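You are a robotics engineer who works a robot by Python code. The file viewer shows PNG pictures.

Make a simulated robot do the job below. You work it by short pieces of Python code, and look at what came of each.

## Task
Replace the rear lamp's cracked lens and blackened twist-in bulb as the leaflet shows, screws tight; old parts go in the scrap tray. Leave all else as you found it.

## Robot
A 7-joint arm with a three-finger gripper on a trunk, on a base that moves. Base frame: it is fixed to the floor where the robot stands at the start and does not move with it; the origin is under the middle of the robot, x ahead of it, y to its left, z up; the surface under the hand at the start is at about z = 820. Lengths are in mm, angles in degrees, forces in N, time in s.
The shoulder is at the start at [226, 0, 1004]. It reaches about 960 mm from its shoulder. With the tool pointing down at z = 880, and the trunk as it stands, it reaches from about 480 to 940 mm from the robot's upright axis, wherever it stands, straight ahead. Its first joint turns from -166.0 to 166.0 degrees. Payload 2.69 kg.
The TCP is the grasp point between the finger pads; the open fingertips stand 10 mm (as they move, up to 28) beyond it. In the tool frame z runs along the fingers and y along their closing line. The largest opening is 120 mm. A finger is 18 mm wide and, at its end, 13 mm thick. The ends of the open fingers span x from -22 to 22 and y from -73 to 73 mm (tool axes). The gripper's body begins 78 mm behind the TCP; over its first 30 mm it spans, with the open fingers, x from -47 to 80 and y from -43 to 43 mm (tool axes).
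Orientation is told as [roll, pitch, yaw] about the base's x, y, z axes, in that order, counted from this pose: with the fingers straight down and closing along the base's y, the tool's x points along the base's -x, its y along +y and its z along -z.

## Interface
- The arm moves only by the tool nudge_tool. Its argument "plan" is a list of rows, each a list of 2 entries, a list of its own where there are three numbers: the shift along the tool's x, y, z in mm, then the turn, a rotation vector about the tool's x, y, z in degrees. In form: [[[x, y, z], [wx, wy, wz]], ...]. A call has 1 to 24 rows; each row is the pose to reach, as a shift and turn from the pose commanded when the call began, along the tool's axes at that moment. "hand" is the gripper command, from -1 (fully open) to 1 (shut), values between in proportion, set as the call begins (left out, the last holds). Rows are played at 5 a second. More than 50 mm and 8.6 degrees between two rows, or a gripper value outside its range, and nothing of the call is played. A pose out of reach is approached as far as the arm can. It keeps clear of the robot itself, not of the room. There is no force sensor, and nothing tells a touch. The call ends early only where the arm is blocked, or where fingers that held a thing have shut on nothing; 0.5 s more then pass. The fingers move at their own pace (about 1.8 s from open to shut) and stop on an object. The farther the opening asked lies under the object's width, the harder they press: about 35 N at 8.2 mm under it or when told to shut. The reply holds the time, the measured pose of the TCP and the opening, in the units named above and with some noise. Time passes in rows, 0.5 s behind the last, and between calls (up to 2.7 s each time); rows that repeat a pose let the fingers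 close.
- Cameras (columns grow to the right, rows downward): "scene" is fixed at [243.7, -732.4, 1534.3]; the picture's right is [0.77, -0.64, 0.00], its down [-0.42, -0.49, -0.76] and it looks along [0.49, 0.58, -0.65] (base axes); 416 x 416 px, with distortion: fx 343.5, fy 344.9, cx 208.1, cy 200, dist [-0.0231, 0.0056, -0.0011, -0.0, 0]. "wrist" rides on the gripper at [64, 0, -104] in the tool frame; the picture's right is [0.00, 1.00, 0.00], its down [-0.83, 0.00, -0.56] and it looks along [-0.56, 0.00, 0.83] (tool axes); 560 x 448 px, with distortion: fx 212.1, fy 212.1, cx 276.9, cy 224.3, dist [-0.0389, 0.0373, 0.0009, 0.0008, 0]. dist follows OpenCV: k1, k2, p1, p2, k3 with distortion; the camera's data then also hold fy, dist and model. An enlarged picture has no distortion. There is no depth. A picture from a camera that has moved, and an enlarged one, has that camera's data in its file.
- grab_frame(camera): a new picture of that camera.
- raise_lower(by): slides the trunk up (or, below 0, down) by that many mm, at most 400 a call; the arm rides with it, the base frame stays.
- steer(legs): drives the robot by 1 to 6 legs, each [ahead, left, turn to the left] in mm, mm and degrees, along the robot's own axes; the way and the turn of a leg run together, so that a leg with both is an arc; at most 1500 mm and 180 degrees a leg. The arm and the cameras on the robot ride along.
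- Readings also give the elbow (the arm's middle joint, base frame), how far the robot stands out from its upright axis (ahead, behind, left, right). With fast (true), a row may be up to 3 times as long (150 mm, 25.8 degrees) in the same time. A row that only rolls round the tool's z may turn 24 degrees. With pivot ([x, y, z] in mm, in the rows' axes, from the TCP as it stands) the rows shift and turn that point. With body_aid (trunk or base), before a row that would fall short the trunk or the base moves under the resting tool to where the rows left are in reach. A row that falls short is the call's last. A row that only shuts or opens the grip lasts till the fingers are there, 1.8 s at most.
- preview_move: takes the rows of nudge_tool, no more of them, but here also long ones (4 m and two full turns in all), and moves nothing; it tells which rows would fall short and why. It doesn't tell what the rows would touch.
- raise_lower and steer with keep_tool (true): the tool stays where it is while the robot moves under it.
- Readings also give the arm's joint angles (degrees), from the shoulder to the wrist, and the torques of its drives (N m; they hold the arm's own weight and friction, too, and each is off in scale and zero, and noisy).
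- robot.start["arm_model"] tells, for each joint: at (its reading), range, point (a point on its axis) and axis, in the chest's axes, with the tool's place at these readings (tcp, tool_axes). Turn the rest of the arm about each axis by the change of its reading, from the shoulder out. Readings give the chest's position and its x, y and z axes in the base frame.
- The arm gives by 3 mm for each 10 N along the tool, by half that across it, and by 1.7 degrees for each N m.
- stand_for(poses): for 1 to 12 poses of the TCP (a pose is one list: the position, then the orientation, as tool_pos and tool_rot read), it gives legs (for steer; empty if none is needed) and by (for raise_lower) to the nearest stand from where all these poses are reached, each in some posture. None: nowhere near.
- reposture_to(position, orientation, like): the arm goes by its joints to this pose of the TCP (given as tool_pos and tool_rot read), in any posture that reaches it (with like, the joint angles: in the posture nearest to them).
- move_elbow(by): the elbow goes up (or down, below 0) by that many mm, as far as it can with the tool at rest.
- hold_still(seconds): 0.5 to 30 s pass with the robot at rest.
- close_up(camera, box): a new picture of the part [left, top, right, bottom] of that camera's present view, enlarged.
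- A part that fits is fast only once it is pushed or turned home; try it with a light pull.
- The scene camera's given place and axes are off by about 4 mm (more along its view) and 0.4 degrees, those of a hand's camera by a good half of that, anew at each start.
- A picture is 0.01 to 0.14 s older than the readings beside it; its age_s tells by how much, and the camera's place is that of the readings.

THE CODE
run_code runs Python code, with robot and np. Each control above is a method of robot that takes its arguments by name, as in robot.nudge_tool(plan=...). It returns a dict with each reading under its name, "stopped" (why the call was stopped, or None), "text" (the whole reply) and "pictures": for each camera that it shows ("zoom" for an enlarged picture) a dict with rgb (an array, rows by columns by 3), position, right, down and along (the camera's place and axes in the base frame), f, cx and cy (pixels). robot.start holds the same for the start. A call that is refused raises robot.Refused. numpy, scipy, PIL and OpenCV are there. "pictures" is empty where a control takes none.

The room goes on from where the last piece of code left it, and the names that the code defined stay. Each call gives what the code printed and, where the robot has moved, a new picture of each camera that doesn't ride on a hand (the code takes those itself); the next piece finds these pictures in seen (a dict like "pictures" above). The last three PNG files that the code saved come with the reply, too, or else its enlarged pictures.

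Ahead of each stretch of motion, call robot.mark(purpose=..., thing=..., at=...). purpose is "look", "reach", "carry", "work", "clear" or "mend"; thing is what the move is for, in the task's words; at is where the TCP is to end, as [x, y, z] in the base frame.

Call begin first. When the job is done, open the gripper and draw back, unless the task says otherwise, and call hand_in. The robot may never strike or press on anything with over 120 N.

Request:
begin()

```text
The code runs in /workdir/runs/start0.
t: 0.0
tool_pos: [544.9, 104.0, 1027.5]
tool_rot: [0.0, 0.0, 0.0]
opening: 120.1
joint angles: [-83.1, 107.6, 56.0, 119.3, 56.4, 108.4, 132.7]
joint torques: [0.52, 13.92, -7.15, -4.16, 0.1, 0.09, -0.01]
elbow: [294.7, 330.4, 1133.3]
trunk travel left (down, up): [-581.0, 32.0]
robot x, y, heading: [1.5, 3.8, -0.0]
stands out: [596.0, 306.0, 405.0, 306.0]
chest position: [126.1, -0.8, 1003.6]
chest axes: [[1.0, 0.0, 0.0], [0.0, 1.0, 0.0], [0.0, 0.0, 1.0]]
at 0 s; pictures: scene
```

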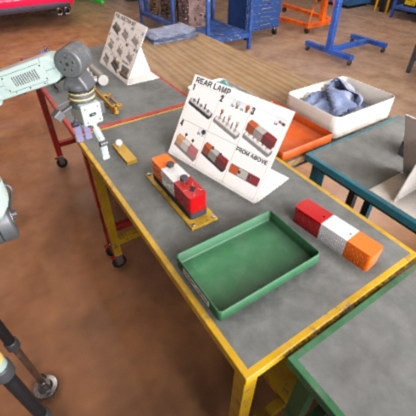

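```python
from PIL import Image
print(robot.start.keys())
print(robot.start['arm_model'])
def save(p,name,scale=1):
    im=Image.fromarray(np.asarray(p['rgb']).astype(np.uint8))
    if scale!=1: im=im.resize((int(im.width*scale),int(im.height*scale)),Image.LANCZOS)
    im.save(name)
r=robot.close_up(camera='scene',box=[160,65,300,205]); print(r['text']); print({k:v for k,v in r['pictures']['zoom'].items() if k!='rgb'}, r['pictures']['zoom']['rgb'].shape)
save(r['pictures']['zoom'],'a.png',2)
r=robot.close_up(camera='scene',box=[135,140,230,235]); save(r['pictures']['zoom'],'b.png',2)
r=robot.grab_frame(camera='wrist'); save(r['pictures']['wrist'],'c.png',2); print({k:v for k,v in r['pictures']['wrist'].items() if k!='rgb'})
```

```text
dict_keys(['stopped', 'text', 't', 'tool_pos', 'tool_rot', 'opening', 'joint angles', 'joint torques', 'elbow', 'trunk travel left (down, up)', 'robot x, y, heading', 'stands out', 'chest position', 'chest axes', 'pictures', 'arm_model'])
{'at': [-83.08, 107.63, 56.03, 119.35, 56.41, 108.4, 132.71], 'range': [[-164.0, 164.0], [-66.0, 124.0], [-147.0, 147.0], [2.0, 147.0], [-164.0, 164.0], [-115.0, 115.0], [-172.0, 172.0]], 'point': [[100.0, 0.0, 100.0], [100.0, 0.0, 0.0], [112.4, 102.2, 32.7], [169.7, 331.1, 127.8], [261.2, 275.3, 182.7], [418.8, 104.6, 260.0], [418.8, 104.6, 190.0]], 'axis': [[0.0, 0.0, -1.0], [0.9927, -0.1206, 0.0], [0.1149, 0.9461, 0.3029], [0.585, 0.182, -0.7904], [0.6435, -0.6973, 0.3157], [0.7349, 0.6782, 0.0001], [0.0001, 0.0, -1.0]], 'slides': [False, False, False, False, False, False, False], 'tcp': [418.8, 104.6, 24.6], 'tool_axes': [[-1.0, 0.0002, -0.0001], [0.0002, 1.0, 0.0], [0.0001, 0.0, -1.0]]}
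2.96 times; it has an f, cx and cy of its own
{'position': array([ 243.7, -732.4, 1534.3]), 'right': array([ 0.7654, -0.6436,  0.    ]), 'down': array([-0.4152, -0.4938, -0.7641]), 'along': array([ 0.4918,  0.5848, -0.6451]), 'f': 1017.0, 'cx': 142.7, 'cy': 400.1, 'age_s': 0.125} (416, 416, 3)
{'position': array([ 481.2,  103.6, 1132.2]), 'right': array([-4.8e-03,  1.0e+00, -3.0e-04]), 'down': array([0.8312, 0.0041, 0.556 ]), 'along': array([ 0.556 ,  0.0025, -0.8312]), 'f': 212.1, 'cx': 276.9, 'cy': 224.3, 'fy': 212.1, 'dist': array([-0.0389,  0.0373,  0.0009,  0.0008,  0.    ]), 'model': 'radial', 'age_s': 0.136}
at 0 s; pictures: a.png, b.png, c.png
```

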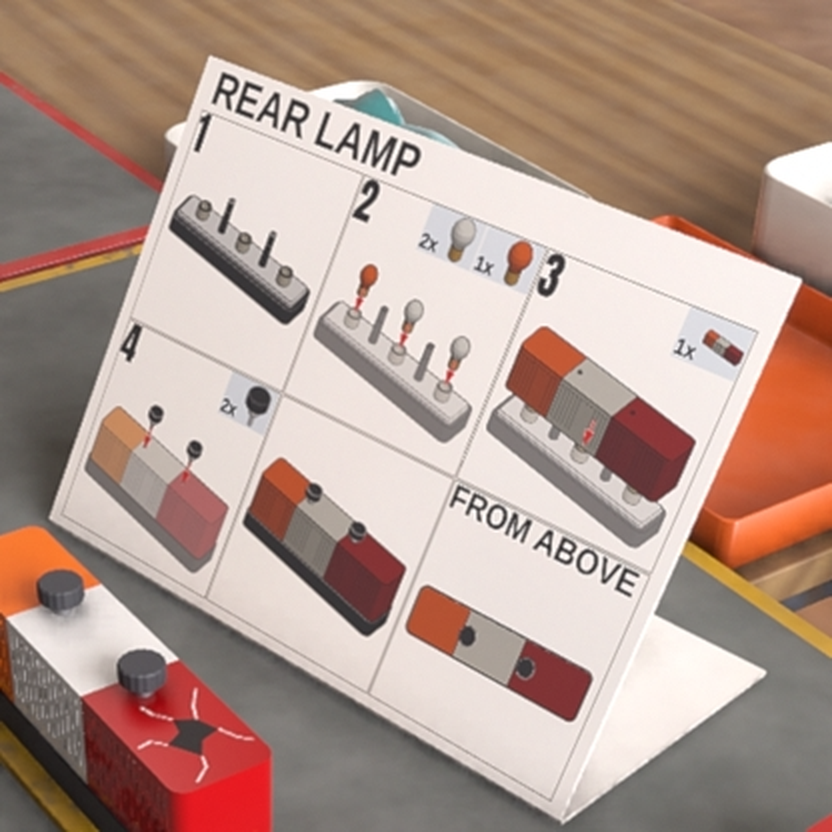

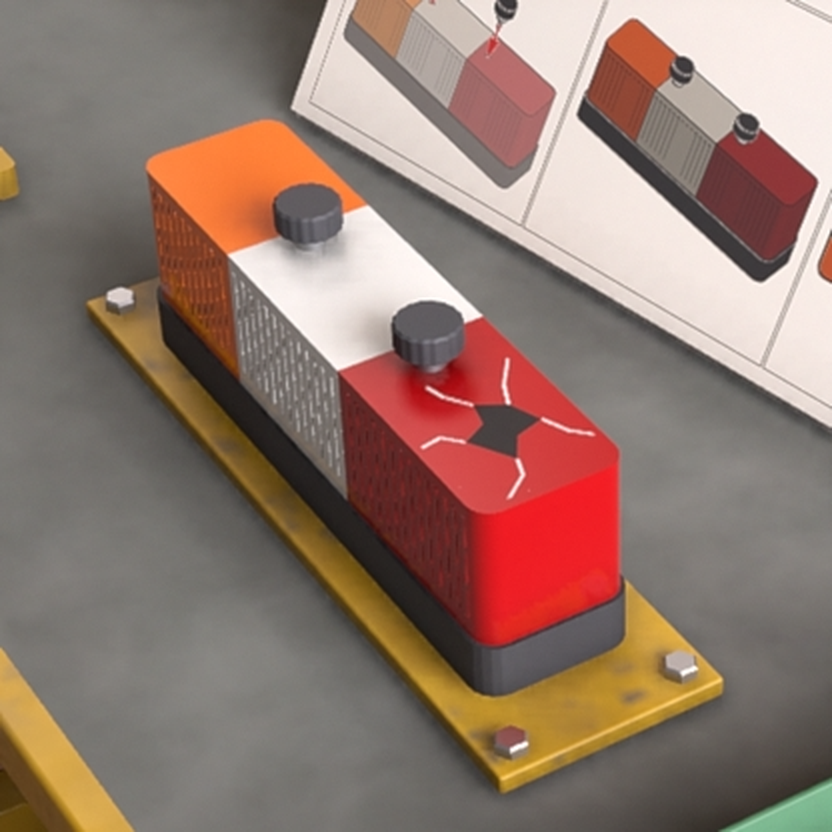

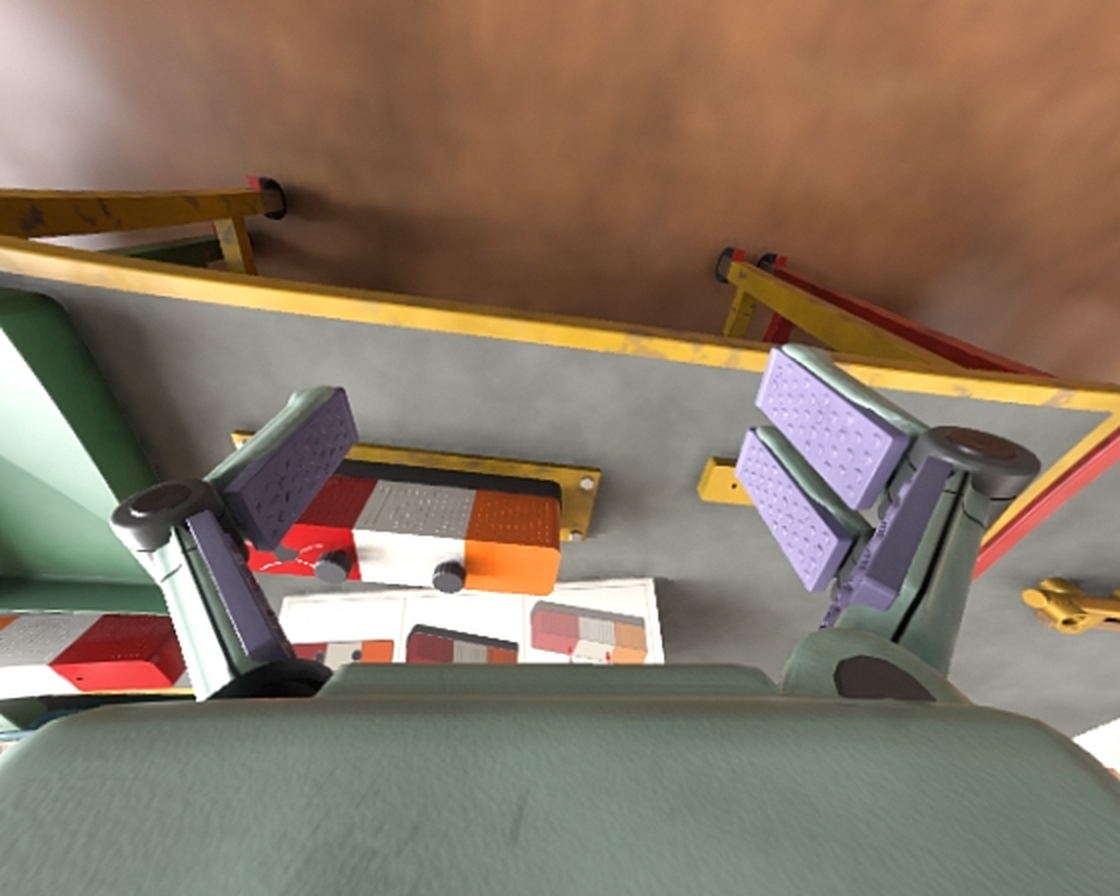

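```python
S0=robot.grab_frame(camera='scene')['pictures']['scene']
def zoom(cam,box,name,scale=2):
    p=robot.close_up(camera=cam,box=box)['pictures']['zoom']; save(p,name,scale); return p
zb=zoom('scene',[90,115,160,185],'a.png')
zl=zoom('scene',[285,180,390,285],'b.png')
zt=zoom('scene',[170,185,330,345],'c.png')
```

```text
at 0 s; pictures: a.png, b.png, c.png
```

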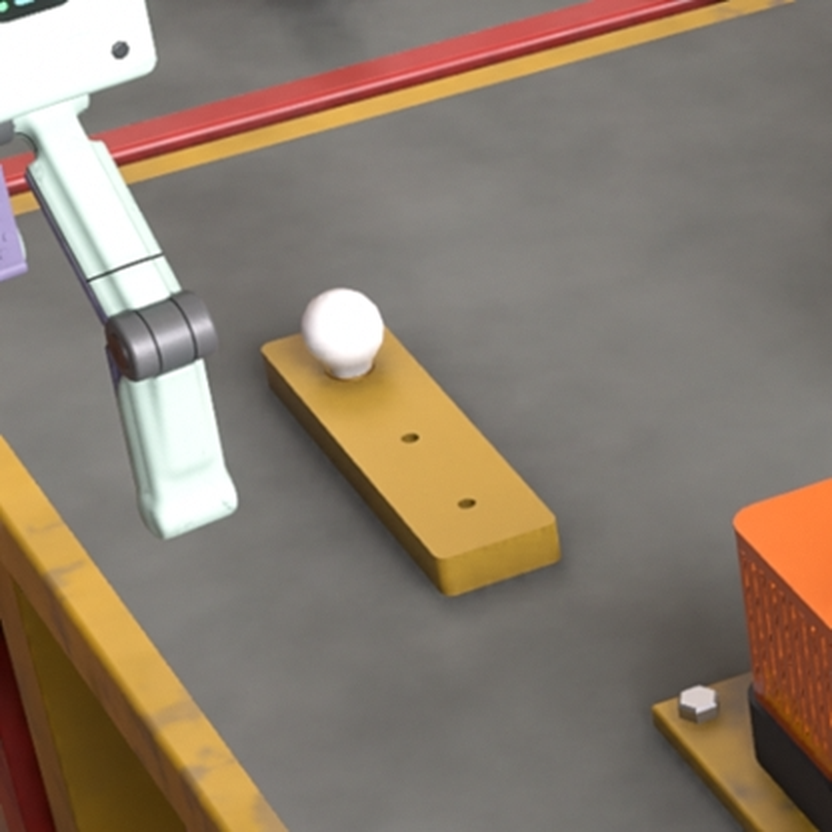

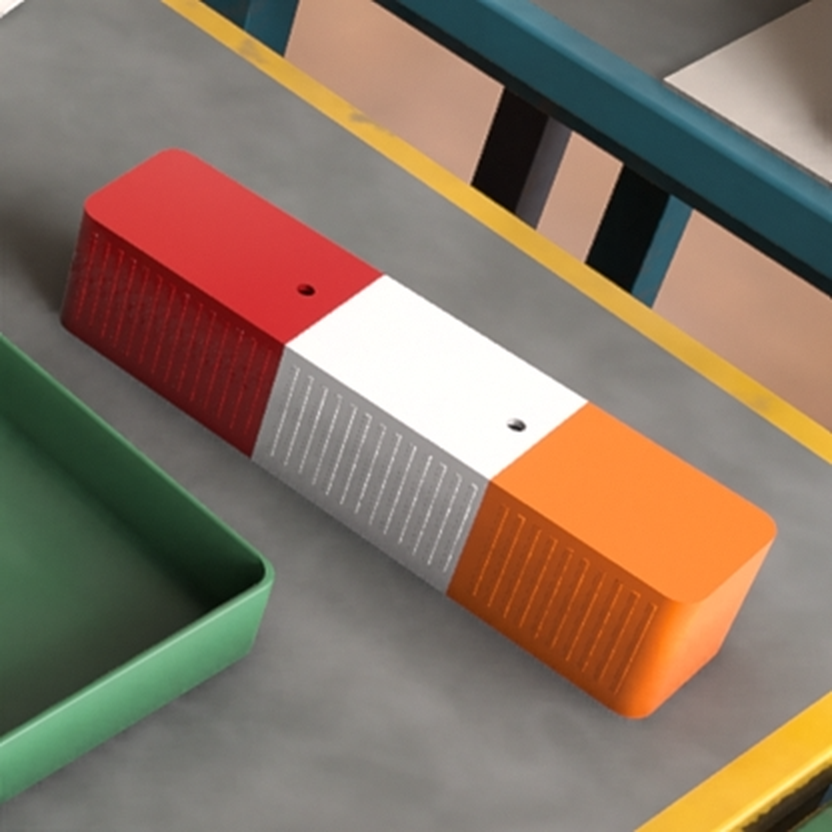

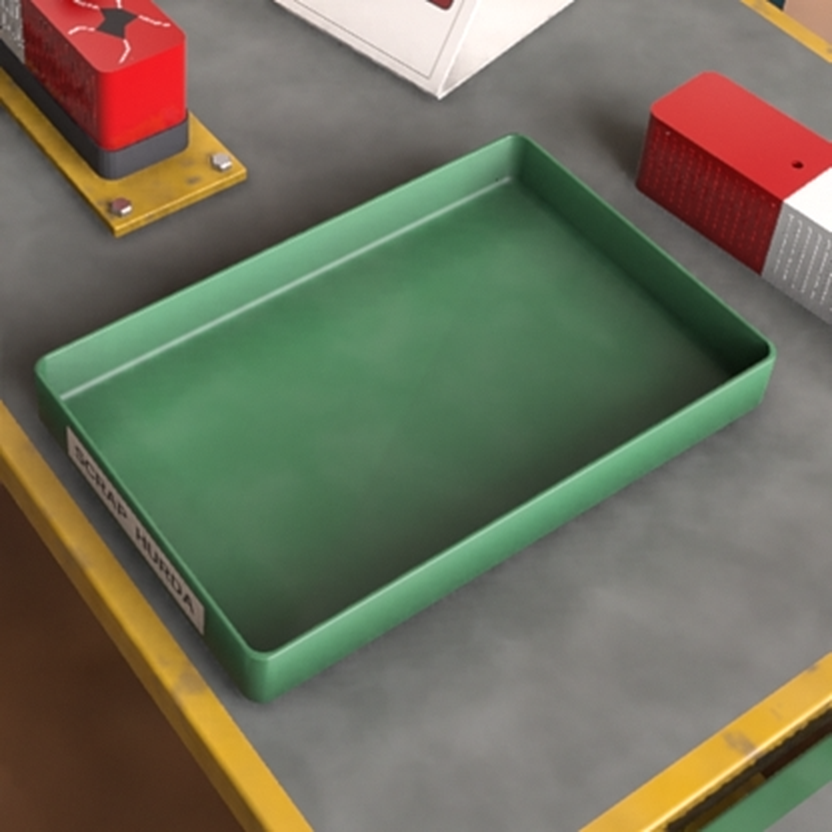

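```python
import cv2
from scipy.spatial.transform import Rotation as Rot
def ray(p,u,v):
    f=p['f']; fy=p.get('fy',f)
    if 'dist' in p and p['dist'] is not None:
        K=np.array([[f,0,p['cx']],[0,fy,p['cy']],[0,0,1.]])
        x,y=cv2.undistortPoints(np.array([[[u,v]]],float),K,np.array(p['dist'],float))[0,0]
    else: x=(u-p['cx'])/f; y=(v-p['cy'])/fy
    d=np.array(p['right'])*x+np.array(p['down'])*y+np.array(p['along'])
    return np.array(p['position'],float), d/np.linalg.norm(d)
def sc(u,s): return (u+0.5)/s-0.5
def onz(p,u,v,z,s=2):
    o,d=ray(p,sc(u,s),sc(v,s)); return o+d*(z-o[2])/d[2]
def tri(*obs,s=2):
    A=np.zeros((3,3));b=np.zeros(3);rs=[]
    for p,u,v in obs:
        o,d=ray(p,sc(u,s),sc(v,s)); M=np.eye(3)-np.outer(d,d); A+=M;b+=M@o; rs.append((o,M))
    X=np.linalg.solve(A,b)
    return X.round(1),[round(float(np.linalg.norm(M@(X-o))),1) for o,M in rs]
def proj(p,X,s=2):
    d=np.array(X,float)-p['position']; x=d@p['right']/(d@p['along']); y=d@p['down']/(d@p['along'])
    if 'dist' in p and p['dist'] is not None:
        k1,k2,p1,p2,k3=p['dist']; r2=x*x+y*y; k=1+k1*r2+k2*r2*r2+k3*r2**3
        x,y=x*k+2*p1*x*y+p2*(r2+2*x*x), y*k+p1*(r2+2*y*y)+2*p2*x*y
    return np.array([(p['f']*x+p['cx']+0.5)*s-0.5,(p.get('fy',p['f'])*y+p['cy']+0.5)*s-0.5])
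np.set_printoptions(precision=2,suppress=True)
zs_lamp=zoom('scene',[135,140,230,235],'b.png')
zw_lamp=zoom('wrist',[110,180,310,340],'a.png')
zw_blk=zoom('wrist',[330,200,430,280],'c.png')
print({k:v for k,v in zw_lamp.items() if k!='rgb'},zw_lamp['rgb'].shape)
```

```text
{'position': array([ 481.2,  103.6, 1132.2]), 'right': array([-0.,  1., -0.]), 'down': array([0.83, 0.  , 0.56]), 'along': array([ 0.56,  0.  , -0.83]), 'f': 584.7, 'cx': 466.7, 'cy': 123.7, 'age_s': 0.136} (445, 560, 3)
at 0 s; pictures: b.png, a.png, c.png
```

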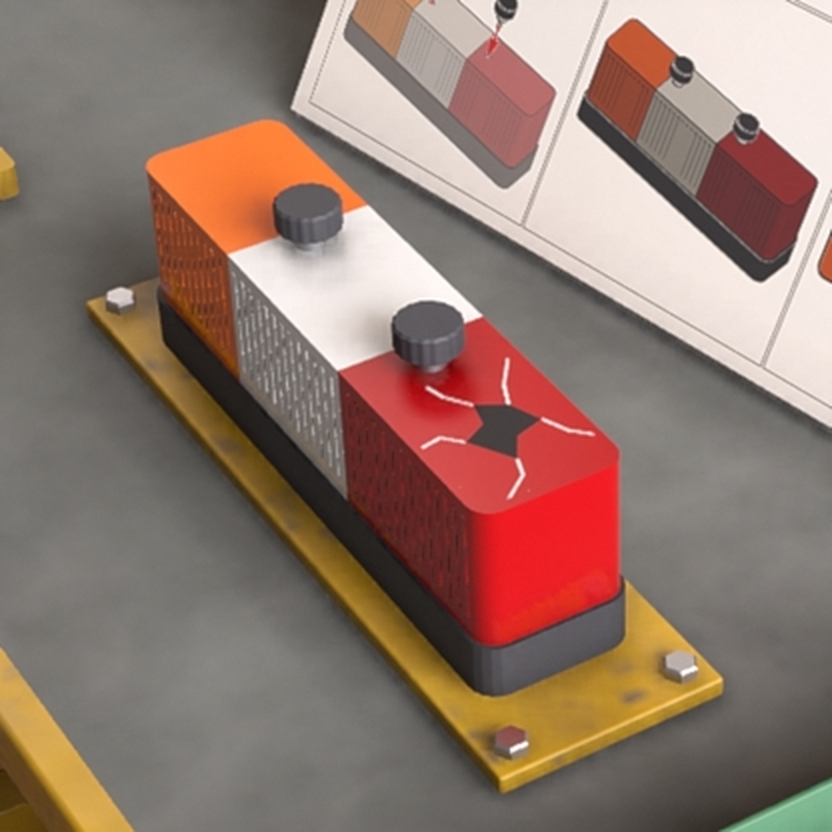

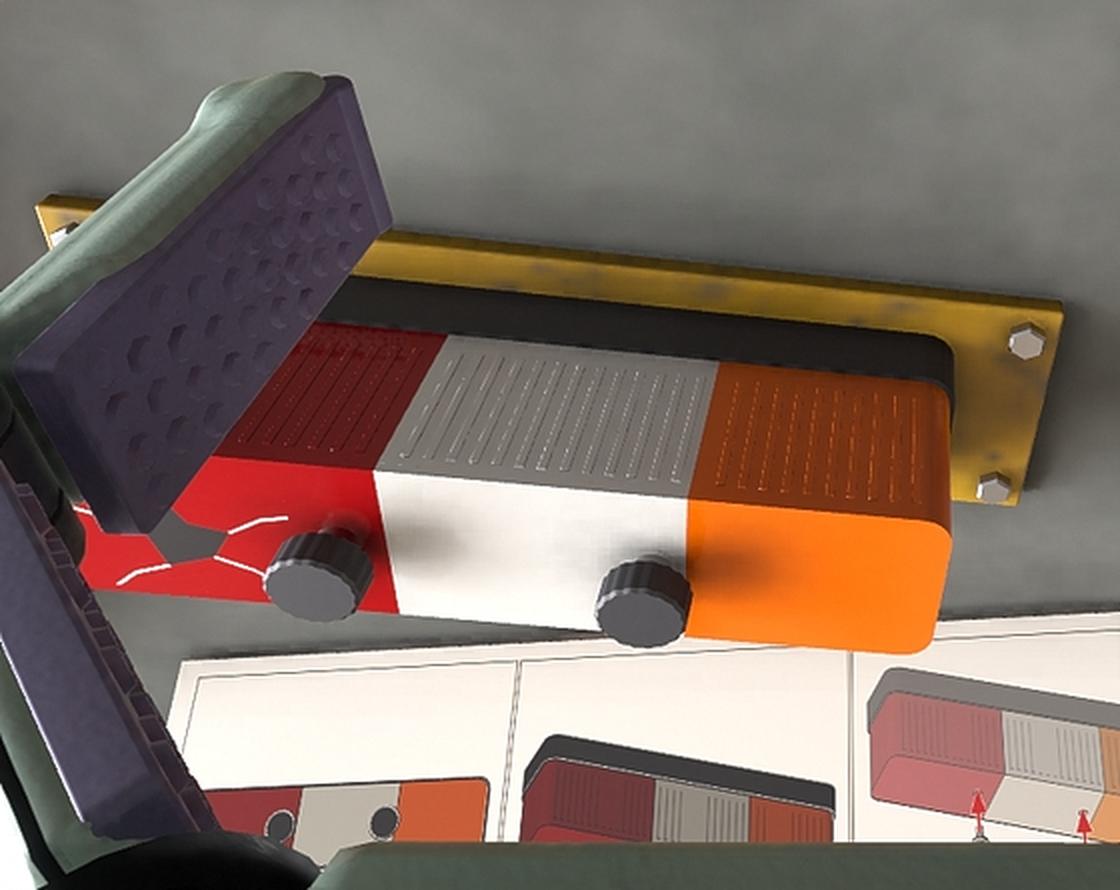

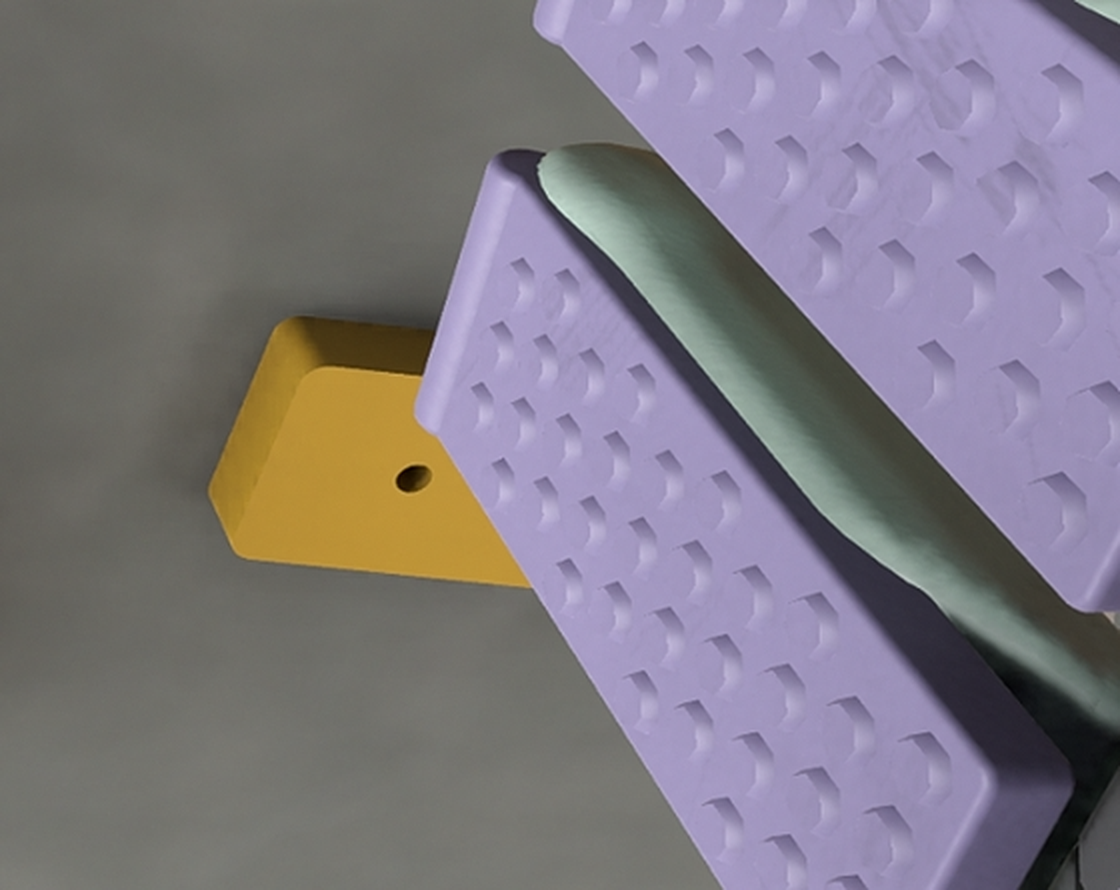

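```python
pairs={'knobA':((307,202),(640,616)),'knobB':((428,320),(312,589)),
'ow_near_top':((228,254),(688,498)),'wr_near_top':((339,371),(374,470)),'wr_far_top':((482,318),(399,613)),
'ow_near_bot':((239,377),(718,363)),'wr_near_bot':((347,497),(447,335)),
'bolt_nl':((120,295),(1026,343)),'plate_nl':((86,303),(1064,312)),'plate_nr':((502,782),(35,206))}
for k,(a,b) in pairs.items(): print(k,tri((zs_lamp,*a),(zw_lamp,*b)))
print('hole1',tri((zb,467,503),(zw_blk,413,478)))
for z in (835,838,840):
  print(z,onz(zb,467,503,z),onz(zb,410,438,z),onz(zb,349,369,z))
print('lens new')
for z in (875,880):
  print(z,[onz(zl,*q,z) for q in [(306,290),(516,425),(286,345),(385,275),(490,479),(587,403)]])
print([onz(zl,*q,820) for q in [(251,457),(447,595)]])
print('tray',[onz(zt,*q,820) for q in [(40,418),(260,702),(768,400)]],[onz(zt,*q,855) for q in [(35,368),(260,660),(777,352),(517,131)]])
print('leaflet',[onz(S0,*q,820,1) for q in [(168,152),(254,203),(288,178)]])
```

```text
knobA (array([728.6,  28.2, 932. ]), [1.6, 1.6])
knobB (array([720.1, -54.9, 930.6]), [1.6, 1.6])
ow_near_top (array([701.9,  40.7, 915.3]), [2.2, 2.2])
wr_near_top (array([693.7, -39. , 913.4]), [2.5, 2.5])
wr_far_top (array([749.4, -46.4, 913.7]), [2.3, 2.3])
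ow_near_bot (array([701.1,  40.2, 860.8]), [2.6, 2.6])
wr_near_bot (array([692.9, -39.3, 858.1]), [2.7, 2.7])
bolt_nl (array([706.3, 133.1, 844.4]), [2.4, 2.4])
plate_nl (array([697.8, 144.9, 838.5]), [3.1, 3.1])
plate_nr (array([ 664. , -165.2,  831.9]), [3.6, 3.6])
hole1 (array([703. , 256.7, 850.9]), [2.8, 2.8])
835 [710.31 276.65 835.  ] [715.59 321.57 835.  ] [721.33 371.65 835.  ]
838 [708.31 272.32 838.  ] [713.56 317.05 838.  ] [719.29 366.92 838.  ]
840 [706.97 269.44 840.  ] [712.21 314.04 840.  ] [717.92 363.76 840.  ]
lens new
875 [array([ 949.62, -400.5 ,  875.  ]), array([ 947.66, -486.94,  875.  ]), array([ 920.38, -412.97,  875.  ]), array([ 978.22, -414.14,  875.  ]), array([ 918.85, -495.38,  875.  ]), array([ 975.64, -496.76,  875.  ])]
880 [array([ 944.27, -403.01,  880.  ]), array([ 942.32, -488.8 ,  880.  ]), array([ 915.24, -415.39,  880.  ]), array([ 972.65, -416.55,  880.  ]), array([ 913.73, -497.18,  880.  ]), array([ 970.09, -498.55,  880.  ])]
[array([ 918.1 , -413.38,  820.  ]), array([ 915.73, -496.87,  820.  ])]
tray [array([ 554.56, -237.91,  820.  ]), array([ 535.18, -428.35,  820.  ]), array([ 847.87, -469.27,  820.  ])] [array([ 556.03, -235.1 ,  855.  ]), array([ 533.96, -428.54,  855.  ]), array([ 847.3 , -466.38,  855.  ]), array([ 871.86, -269.86,  855.  ])]
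leaflet [array([853.87, 233.77, 820.  ]), array([ 890.86, -190.5 ,  820.  ]), array([1078.  , -173.73,  820.  ])]
at 0 s; pictures: none, as the robot has not moved
```

```python
print('tripod foot',onz(S0,45,387,0,1),'caster',onz(S0,120,266,0,1))
print('table edge',[onz(S0,*q,822,1) for q in [(243,378),(150,243),(100,172),(415,255)]])
poses=[[728,28,945,0,0,0],[720,-55,945,0,0,0],[712,355,890,0,0,0],[945,-450,880,0,0,90],[945,-450,980,0,0,90],[700,-330,890,0,0,0]]
print(robot.stand_for(poses=poses))
zoom('scene',[0,160,256,416],'a.png');
zoom('scene',[30,30,170,170],'b.png');
zoom('scene',[185,90,255,160],'c.png');
```

```text
tripod foot [ 93.72 165.02   0.  ] caster [660.76 537.8    0.  ]
table edge [array([ 485.68, -553.33,  822.  ]), array([ 542.19, -124.36,  822.  ]), array([590.83, 279.09, 822.  ]), array([1068.65, -626.59,  822.  ])]
{'stopped': None, 'text': 'legs: [[300.0, -150.0, 0.0]]\nby: 0.0', 'legs': [[300.0, -150.0, 0.0]], 'by': 0.0, 'pictures': {}}
at 0 s; pictures: scene, a.png, b.png, c.png
```

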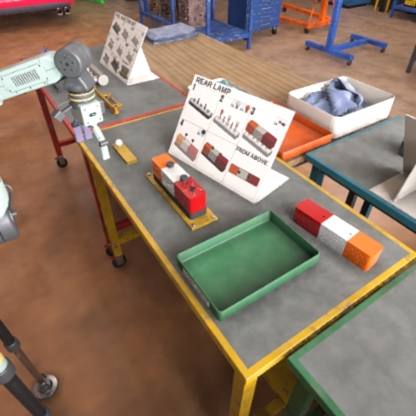

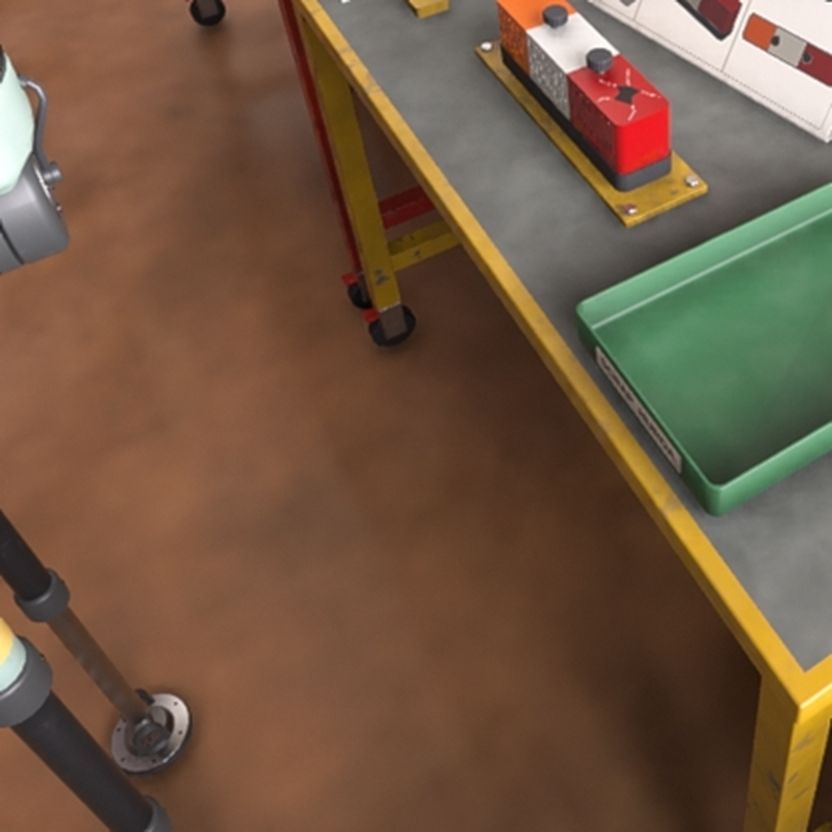

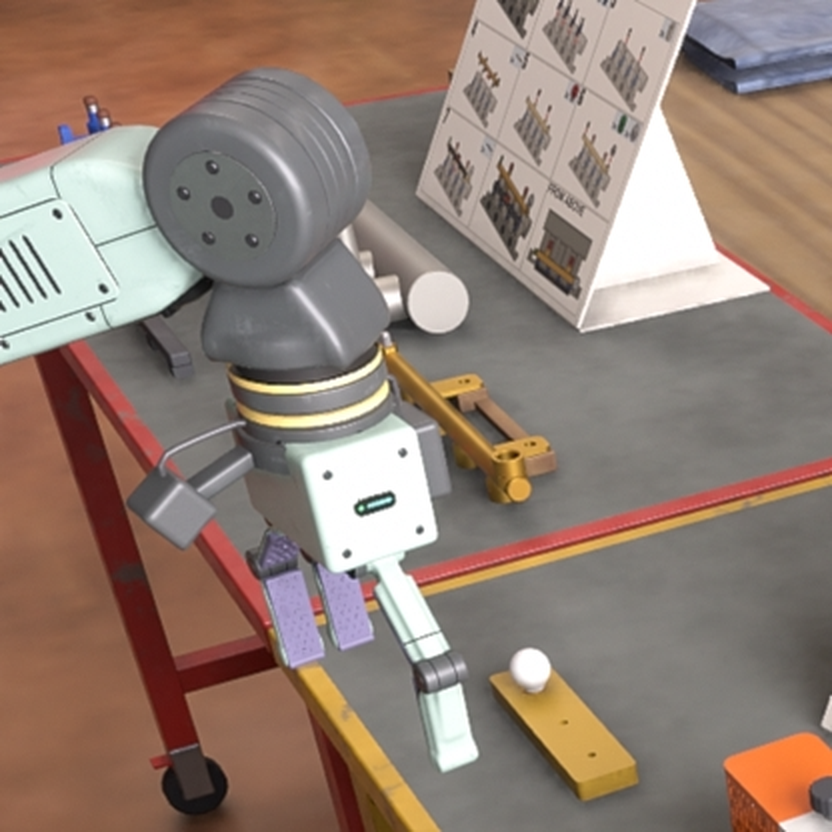

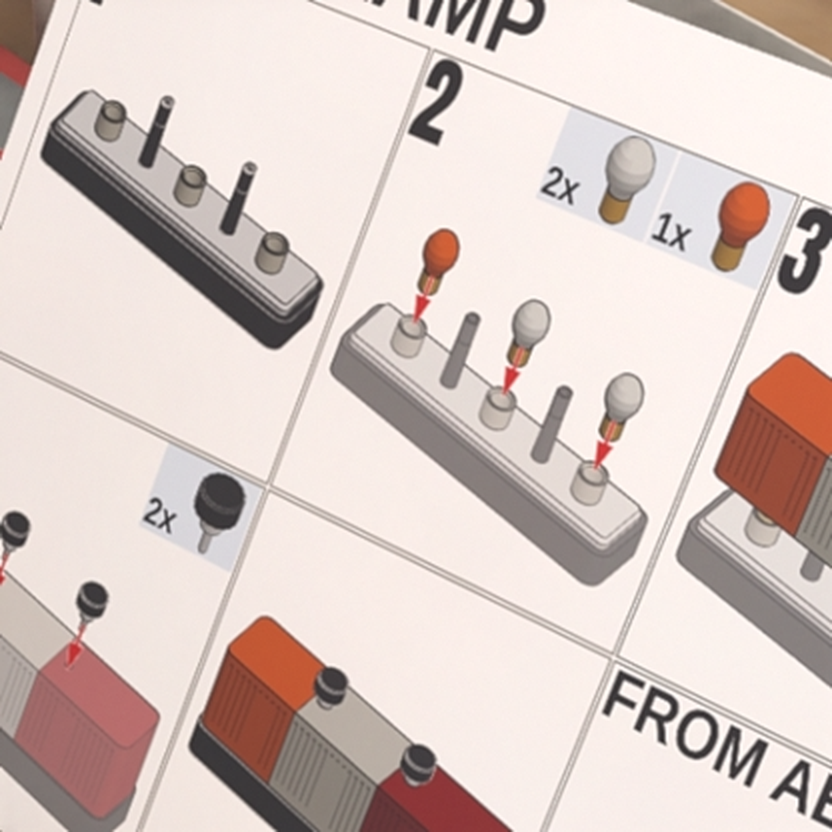

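```python
R0=np.diag([-1.,1,-1])
def Rof(rpy): return Rot.from_euler('xyz',rpy,degrees=True).as_matrix()@R0
def rpyof(R): return Rot.from_matrix(R@R0.T).as_euler('xyz',degrees=True)
cmd={'p':np.array([544.9,104.0,1027.8]),'R':Rof([0,0,0]),'yaw':0.0}
def rel(p,R):
    return [[float(x) for x in cmd['R'].T@(np.array(p,float)-cmd['p'])],[float(x) for x in Rot.from_matrix(cmd['R'].T@R).as_rotvec(degrees=True)]]
for sh in ([130,-120],[100,-200],[150,-150]):
    s=np.array(sh+[0])
    print('shift',sh)
    for P in ([945,-450,880,-90],[945,-450,960,-90],[712,355,890,0],[712,355,960,0],[728,28,945,0],[720,-55,945,0],[716,-95,900,0],[716,-95,1000,0]):
        r=robot.preview_move(plan=[rel(np.array(P[:3])-s,Rof([0,0,P[3]]))])
        print(P,r['text'].replace('\n',' | ')[:400])
```

```text
shift [130, -120]
[945, -450, 880, -90] would fall short: row 1 (row 1: joint 6, 7 at its end (1 is at the shoulder); short by 172.0 mm and 30.0 degrees; another posture of the arm reaches the last pose; with body_aid the robot looks for a place from which the rows are in reach)
[945, -450, 960, -90] would fall short: row 1 (row 1: joint 6, 7 at its end (1 is at the shoulder); short by 172.0 mm and 30.0 degrees; another posture of the arm reaches the last pose; with body_aid the robot looks for a place from which the rows are in reach)
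[712, 355, 890, 0] would fall short: row 1 (row 1: joint 6, 7 at its end (1 is at the shoulder); short by 130.0 mm and 0.0 degrees; another posture of the arm reaches the last pose; with body_aid the robot looks for a place from which the rows are in reach)
[712, 355, 960, 0] would fall short: row 1 (row 1: joint 6, 7 at its end (1 is at the shoulder); short by 127.0 mm and 0.0 degrees; another posture of the arm reaches the last pose; with body_aid the robot looks for a place from which the rows are in reach)
[728, 28, 945, 0] every row is in reach
[720, -55, 945, 0] every row is in reach
[716, -95, 900, 0] every row is in reach
[716, -95, 1000, 0] every row is in reach
shift [100, -200]
[945, -450, 880, -90] would fall short: row 1 (row 1: joint 6, 7 at its end (1 is at the shoulder); short by 187.0 mm and 35.0 degrees; another posture of the arm reaches the last pose; with body_aid the robot looks for a place from which the rows are in reach)
[945, -450, 960, -90] would fall short: row 1 (row 1: joint 6, 7 at its end (1 is at the shoulder); short by 181.0 mm and 35.0 degrees; another posture of the arm reaches the last pose; with body_aid the robot looks for a place from which the rows are in reach)
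[712, 355, 890, 0] would fall short: row 1 (row 1: joint 6, 7 at its end (1 is at the shoulder); short by 213.0 mm and 0.0 degrees; another posture of the arm reaches the last pose; with body_aid the robot looks for a place from which the rows are in reach)
[712, 355, 960, 0] would fall short: row 1 (row 1: joint 6, 7 at its end (1 is at the shoulder); short by 209.0 mm and 0.0 degrees; another posture of the arm reaches the last pose; with body_aid the robot looks for a place from which the rows are in reach)
[728, 28, 945, 0] every row is in reach
[720, -55, 945, 0] every row is in reach
[716, -95, 900, 0] every row is in reach
[716, -95, 1000, 0] every row is in reach
shift [150, -150]
[945, -450, 880, -90] would fall short: row 1 (row 1: joint 6, 7 at its end (1 is at the shoulder); short by 156.0 mm and 29.0 degrees; another posture of the arm reaches the last pose; with body_aid the robot looks for a place from which the rows are in reach)
[945, -450, 960, -90] would fall short: row 1 (row 1: joint 6, 7 at its end (1 is at the shoulder); short by 154.0 mm and 29.0 degrees; another posture of the arm reaches the last pose; with body_aid the robot looks for a place from which the rows are in reach)
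[712, 355, 890, 0] would fall short: row 1 (row 1: joint 6, 7 at its end (1 is at the shoulder); short by 160.0 mm and 0.0 degrees; another posture of the arm reaches the last pose; with body_aid the robot looks for a place from which the rows are in reach)
[712, 355, 960, 0] would fall short: row 1 (row 1: joint 6, 7 at its end (1 is at the shoulder); short by 157.0 mm and 0.0 degrees; another posture of the arm reaches the last pose; with body_aid the robot looks for a place from which the rows are in reach)
[728, 28, 945, 0] every row is in reach
[720, -55, 945, 0] every row is in reach
[716, -95, 900, 0] every row is in reach
[716, -95, 1000, 0] every row is in reach
at 0 s; pictures: scene
```

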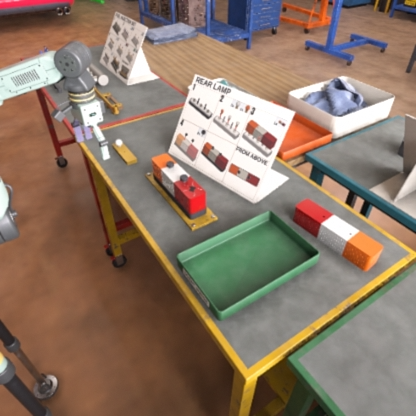

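```python
from scipy.optimize import least_squares
AM=robot.start['arm_model']; q0=np.array(AM['at']); QR=np.array(AM['range'])
PT=np.array(AM['point']); AX=np.array(AM['axis']); AX/=np.linalg.norm(AX,axis=1)[:,None]
def fk(q):
    R=np.eye(3); t=np.zeros(3); pts=[]
    for i in range(7):
        pts.append(R@PT[i]+t)
        Ri=Rot.from_rotvec(AX[i]*np.radians(q[i]-q0[i])).as_matrix()
        t=t+R@(PT[i]-Ri@PT[i]); R=R@Ri
    return R@np.array(AM['tcp'])+t, R@np.array(AM['tool_axes']).T, pts
def ik(p,R,qs,w=0.02,ez=None):
    def f(q):
        pp,RR,pts=fk(q)
        r=[pp-p,Rot.from_matrix(RR@R.T).as_rotvec(degrees=True)*5,w*(q-qs)]
        if ez is not None: r.append([0.05*(pts[3][2]-ez)])
        return np.concatenate(r)
    lo=QR[:,0].copy();hi=QR[:,1].copy();lo[6]=-1000;hi[6]=1000
    s=least_squares(f,np.clip(qs,lo+.1,hi-.1),bounds=(lo,hi))
    pp,RR,pts=fk(s.x)
    return s.x,np.linalg.norm(pp-p),pts[3]
print(np.linalg.norm(PT[3]-PT[1]),np.linalg.norm(PT[5]-PT[3]))
CH=np.array([126.1,-0.8,1003.6])
for sh in ([0,0],[130,-120],[180,-100],[200,-120]):
    s=np.array(sh+[0]); print('shift',sh)
    for P in ([945,-450,880,90],[945,-450,960,90],[712,355,890,0],[712,355,960,0],[728,28,945,0],[720,-55,945,0],[716,-95,900,0],[716,-95,1000,0],[700,-330,880,0]):
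        q,e,el=ik(np.array(P[:3])-s-CH,Rof([0,0,P[3]]),q0,ez=250)
        r=robot.preview_move(plan=[rel(np.array(P[:3])-s,Rof([0,0,P[3]]))])
        print(P,q.round(0),round(e,1),(el+CH+s).round(0),r['text'][:110])
```

```text
361.6879041383607 361.70416088289613
shift [0, 0]
[945, -450, 880, 90] [ 27. 100. 111.  11.  69.  83.  53.] 78.8 [ 530. -190. 1052.] would fall short: row 1 (row 1: the arm is stretched; short by 155.0 mm and 20.0 degrees; no clear posture rea
[945, -450, 960, 90] [ 26. 105. 104.  11.  75.  87.  53.] 87.3 [ 525. -187. 1086.] would fall short: row 1 (row 1: the arm is stretched; short by 171.0 mm and 22.0 degrees; no clear posture rea
[712, 355, 890, 0] [-69. 124. 119.  75.  48.  76. 189.] 0.0 [ 365.  276. 1191.] would fall short: row 1 (row 1: joint 7 at its end (1 is at the shoulder); short by 35.0 mm and 0.0 degrees; a
[712, 355, 960, 0] [-71. 124. 109.  69.  52.  87. 188.] 0.0 [ 359.  276. 1195.] would fall short: row 1 (row 1: joint 6, 7 at its end (1 is at the shoulder); short by 36.0 mm and 0.0 degrees
[728, 28, 945, 0] [-55. 124.  94.  96.  56.  83. 142.] 0.0 [ 426.  225. 1203.] every row is in reach
[720, -55, 945, 0] [-47. 124.  93.  98.  56.  83. 132.] 0.0 [ 457.  193. 1203.] every row is in reach
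[716, -95, 900, 0] [-41. 124.  99. 100.  57.  77. 127.] 0.0 [ 478.  169. 1200.] every row is in reach
[716, -95, 1000, 0] [-42. 124.  87.  92.  56.  91. 128.] 0.0 [ 472.  170. 1207.] every row is in reach
[700, -330, 880, 0] [ -3. 124. 115.  83.  51.  74. 114.] 0.0 [ 534.  -18. 1193.] every row is in reach
shift [130, -120]
[945, -450, 880, 90] [ 16. 121. 147.  50.  29.  78.  49.] 0.3 [ 663. -228. 1163.] every row is in reach
[945, -450, 960, 90] [ 18. 123. 147.  40.  27.  88.  51.] 0.3 [ 652. -238. 1175.] every row is in reach
[712, 355, 890, 0] [-88. 124. 117.  77.  50.  76. 204.] 0.0 [ 400.  185. 1192.] would fall short: row 1 (row 1: joint 6, 7 at its end (1 is at the shoulder); short by 130.0 mm and 0.0 degree
[712, 355, 960, 0] [-89. 124. 107.  72.  52.  86. 204.] 0.0 [ 394.  183. 1196.] would fall short: row 1 (row 1: joint 6, 7 at its end (1 is at the shoulder); short by 127.0 mm and 0.0 degree
[728, 28, 945, 0] [-89. 124.  81. 117.  56.  82. 152.] 0.0 [ 398.  174. 1209.] every row is in reach
[720, -55, 945, 0] [-81. 124.  77. 122.  55.  82. 138.] 0.0 [ 434.  165. 1211.] every row is in reach
[716, -95, 900, 0] [-75. 124.  83. 127.  58.  75. 130.] 0.0 [ 466.  156. 1209.] every row is in reach
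[716, -95, 1000, 0] [-77. 124.  69. 118.  51.  90. 132.] 0.0 [ 455.  155. 1215.] every row is in reach
[700, -330, 880, 0] [-33. 124.  91. 121.  60.  73.  97.] 0.0 [ 626.   13. 1204.] every row is in reach
shift [180, -100]
[945, -450, 880, 90] [ 11. 124. 135.  63.  37.  75.  38.] 0.1 [ 708. -185. 1184.] every row is in reach
[945, -450, 960, 90] [  9. 124. 123.  55.  44.  87.  37.] 0.1 [ 707. -178. 1189.] every row is in reach
[712, 355, 890, 0] [-99. 124. 108.  89.  54.  75. 200.] 0.0 [ 390.  205. 1196.] would fall short: row 1 (row 1: joint 6, 7 at its end (1 is at the shoulder); short by 107.0 mm and 0.0 degree
[712, 355, 960, 0] [-101.  124.   99.   84.   55.   86.  200.] 0.0 [ 384.  202. 1200.] would fall short: row 1 (row 1: joint 6, 7 at its end (1 is at the shoulder); short by 106.0 mm and 0.0 degree
[728, 28, 945, 0] [-96. 124.  74. 126.  54.  82. 148.] 0.0 [ 408.  194. 1213.] every row is in reach
[720, -55, 945, 0] [-87. 124.  70. 131.  52.  81. 133.] 0.0 [ 455.  189. 1215.] every row is in reach
[716, -95, 900, 0] [-79. 124.  76. 136.  57.  75. 124.] 0.0 [ 495.  181. 1212.] every row is in reach
[716, -95, 1000, 0] [-81. 124.  62. 127.  47.  89. 126.] 0.0 [ 482.  180. 1219.] every row is in reach
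[700, -330, 880, 0] [-30. 124.  87. 126.  60.  73.  88.] 0.0 [ 680.   20. 1206.] every row is in reach
shift [200, -120]
[945, -450, 880, 90] [  3. 124. 124.  72.  45.  74.  33.] 0.0 [ 734. -165. 1188.] every row is in reach
[945, -450, 960, 90] [  1. 124. 113.  66.  50.  87.  32.] 0.0 [ 732. -158. 1194.] every row is in reach
[712, 355, 890, 0] [-101.  124.  109.   88.   54.   76.  204.] 0.0 [ 401.  185. 1195.] would fall short: row 1 (row 1: joint 6, 7 at its end (1 is at the shoulder); short by 130.0 mm and 0.0 degree
[712, 355, 960, 0] [-103.  124.  100.   83.   55.   86.  204.] 0.0 [ 395.  181. 1200.] would fall short: row 1 (row 1: joint 6, 7 at its end (1 is at the shoulder); short by 128.0 mm and 0.0 degree
[728, 28, 945, 0] [-102.  124.   73.  128.   53.   81.  152.] 0.0 [ 398.  172. 1213.] every row is in reach
[720, -55, 945, 0] [-94. 124.  68. 133.  51.  81. 137.] 0.0 [ 440.  172. 1216.] every row is in reach
[716, -95, 900, 0] [-86. 124.  74. 139.  56.  74. 127.] 0.0 [ 481.  169. 1213.] every row is in reach
[716, -95, 1000, 0] [-88. 124.  59. 129.  45.  89. 130.] 0.0 [ 466.  166. 1220.] every row is in reach
[700, -330, 880, 0] [-35. 124.  84. 131.  60.  72.  87.] 0.0 [ 690.   20. 1208.] every row is in reach
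at 0 s; pictures: scene
```

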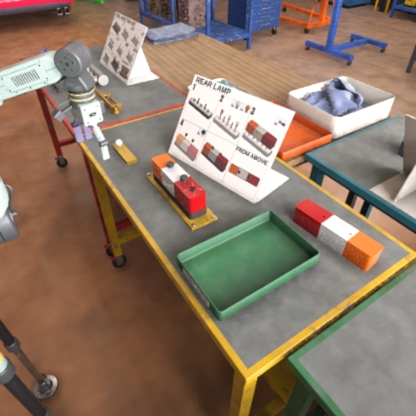

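```python
W0=zw_lamp
robot.mark(purpose='reach',thing='lens screw',at=[695,-6,1028])
r=robot.steer(legs=[[150,-110,0]]); print(r['text'])
w=robot.grab_frame(camera='wrist'); print(w['text']); W1=w['pictures']['wrist']; save(W1,'a.png',2); print({k:v for k,v in W1.items() if k!='rgb'})
```

```text
t: 1.8
tool_pos: [694.4, -4.1, 1029.6]
tool_rot: [0.0, 0.0, 0.0]
opening: 120.1
joint angles: [-83.1, 107.6, 56.0, 119.4, 56.4, 108.4, 132.7]
joint torques: [0.67, 13.83, -7.04, -4.26, 0.11, 0.08, -0.05]
elbow: [445.9, 222.8, 1136.1]
trunk travel left (down, up): [-581.0, 32.0]
robot x, y, heading: [149.9, -107.4, 0.2]
stands out: [596.0, 306.0, 405.0, 306.0]
chest position: [275.6, -108.3, 1003.0]
chest axes: [[1.0, -0.0002, -0.0002], [0.0002, 1.0, 0.0001], [0.0002, -0.0001, 1.0]]
taken
{'position': array([ 632.5,   -4.7, 1132. ]), 'right': array([-0.,  1., -0.]), 'down': array([0.83, 0.  , 0.56]), 'along': array([ 0.56,  0.  , -0.83]), 'f': 212.1, 'cx': 276.9, 'cy': 224.3, 'fy': 212.1, 'dist': array([-0.04,  0.04,  0.  ,  0.  ,  0.  ]), 'model': 'radial', 'age_s': 0.137}
at 2 s; pictures: scene, a.png
```

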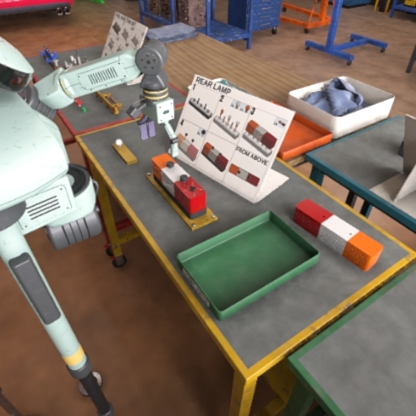

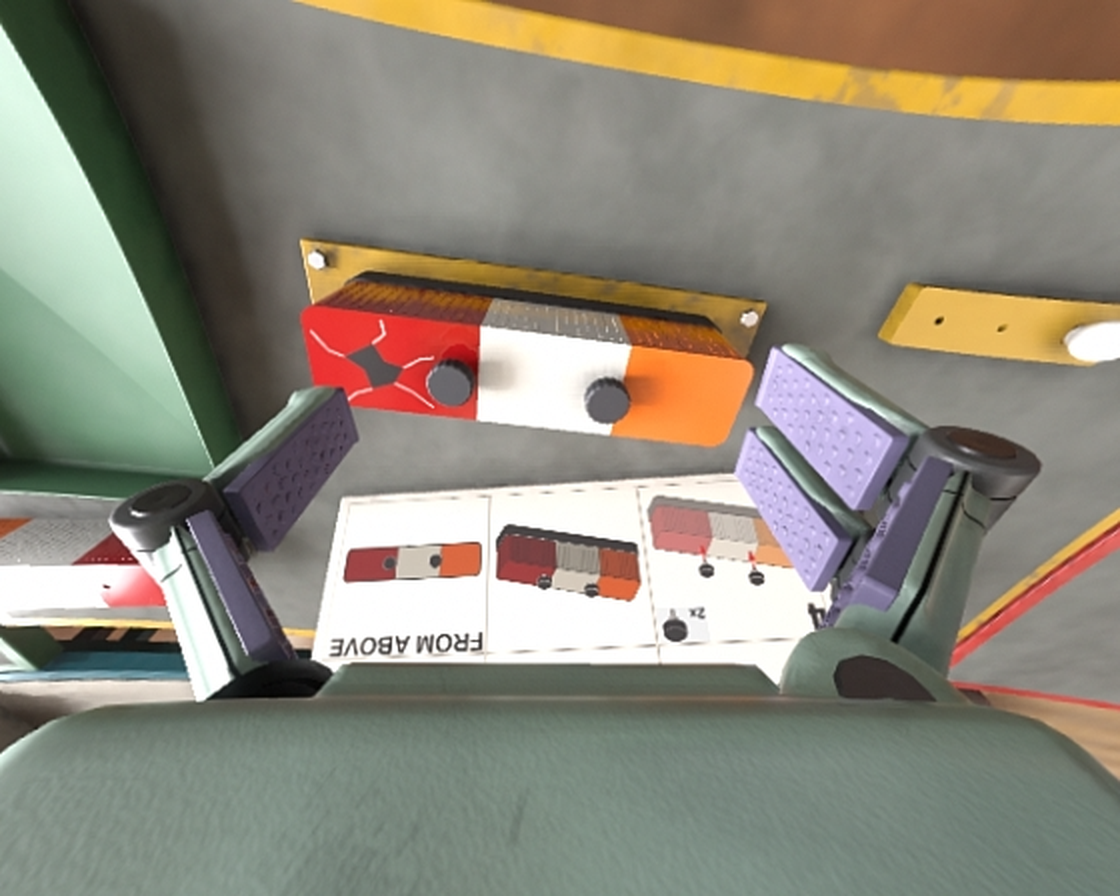

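```python
np.set_printoptions(precision=4,suppress=True)
for i in range(4):
    w=robot.grab_frame(camera='wrist'); p=w['pictures']['wrist']; print(w.keys(),p['position'],p['right'],p['along'])
np.set_printoptions(precision=2,suppress=True)
W1a=zoom('wrist',[140,100,390,240],'a.png')
W1b=zoom('wrist',[200,140,330,230],'b.png')
W1c=zoom('wrist',[430,115,560,215],'c.png')
print(W1a['position'],W1b['position'])
```

```text
dict_keys(['stopped', 'text', 'taken', 'pictures']) [ 632.5   -4.7 1132. ] [-0.003  1.    -0.001] [ 0.5557  0.0007 -0.8314]
dict_keys(['stopped', 'text', 'taken', 'pictures']) [ 632.5   -4.7 1132. ] [-0.003  1.    -0.001] [ 0.5557  0.0007 -0.8314]
dict_keys(['stopped', 'text', 'taken', 'pictures']) [ 632.5   -4.7 1132. ] [-0.003  1.    -0.001] [ 0.5557  0.0007 -0.8314]
dict_keys(['stopped', 'text', 'taken', 'pictures']) [ 632.5   -4.7 1132. ] [-0.003  1.    -0.001] [ 0.5557  0.0007 -0.8314]
[ 632.5   -4.7 1132. ] [ 632.5   -4.7 1132. ]
at 2 s; pictures: a.png, b.png, c.png
```

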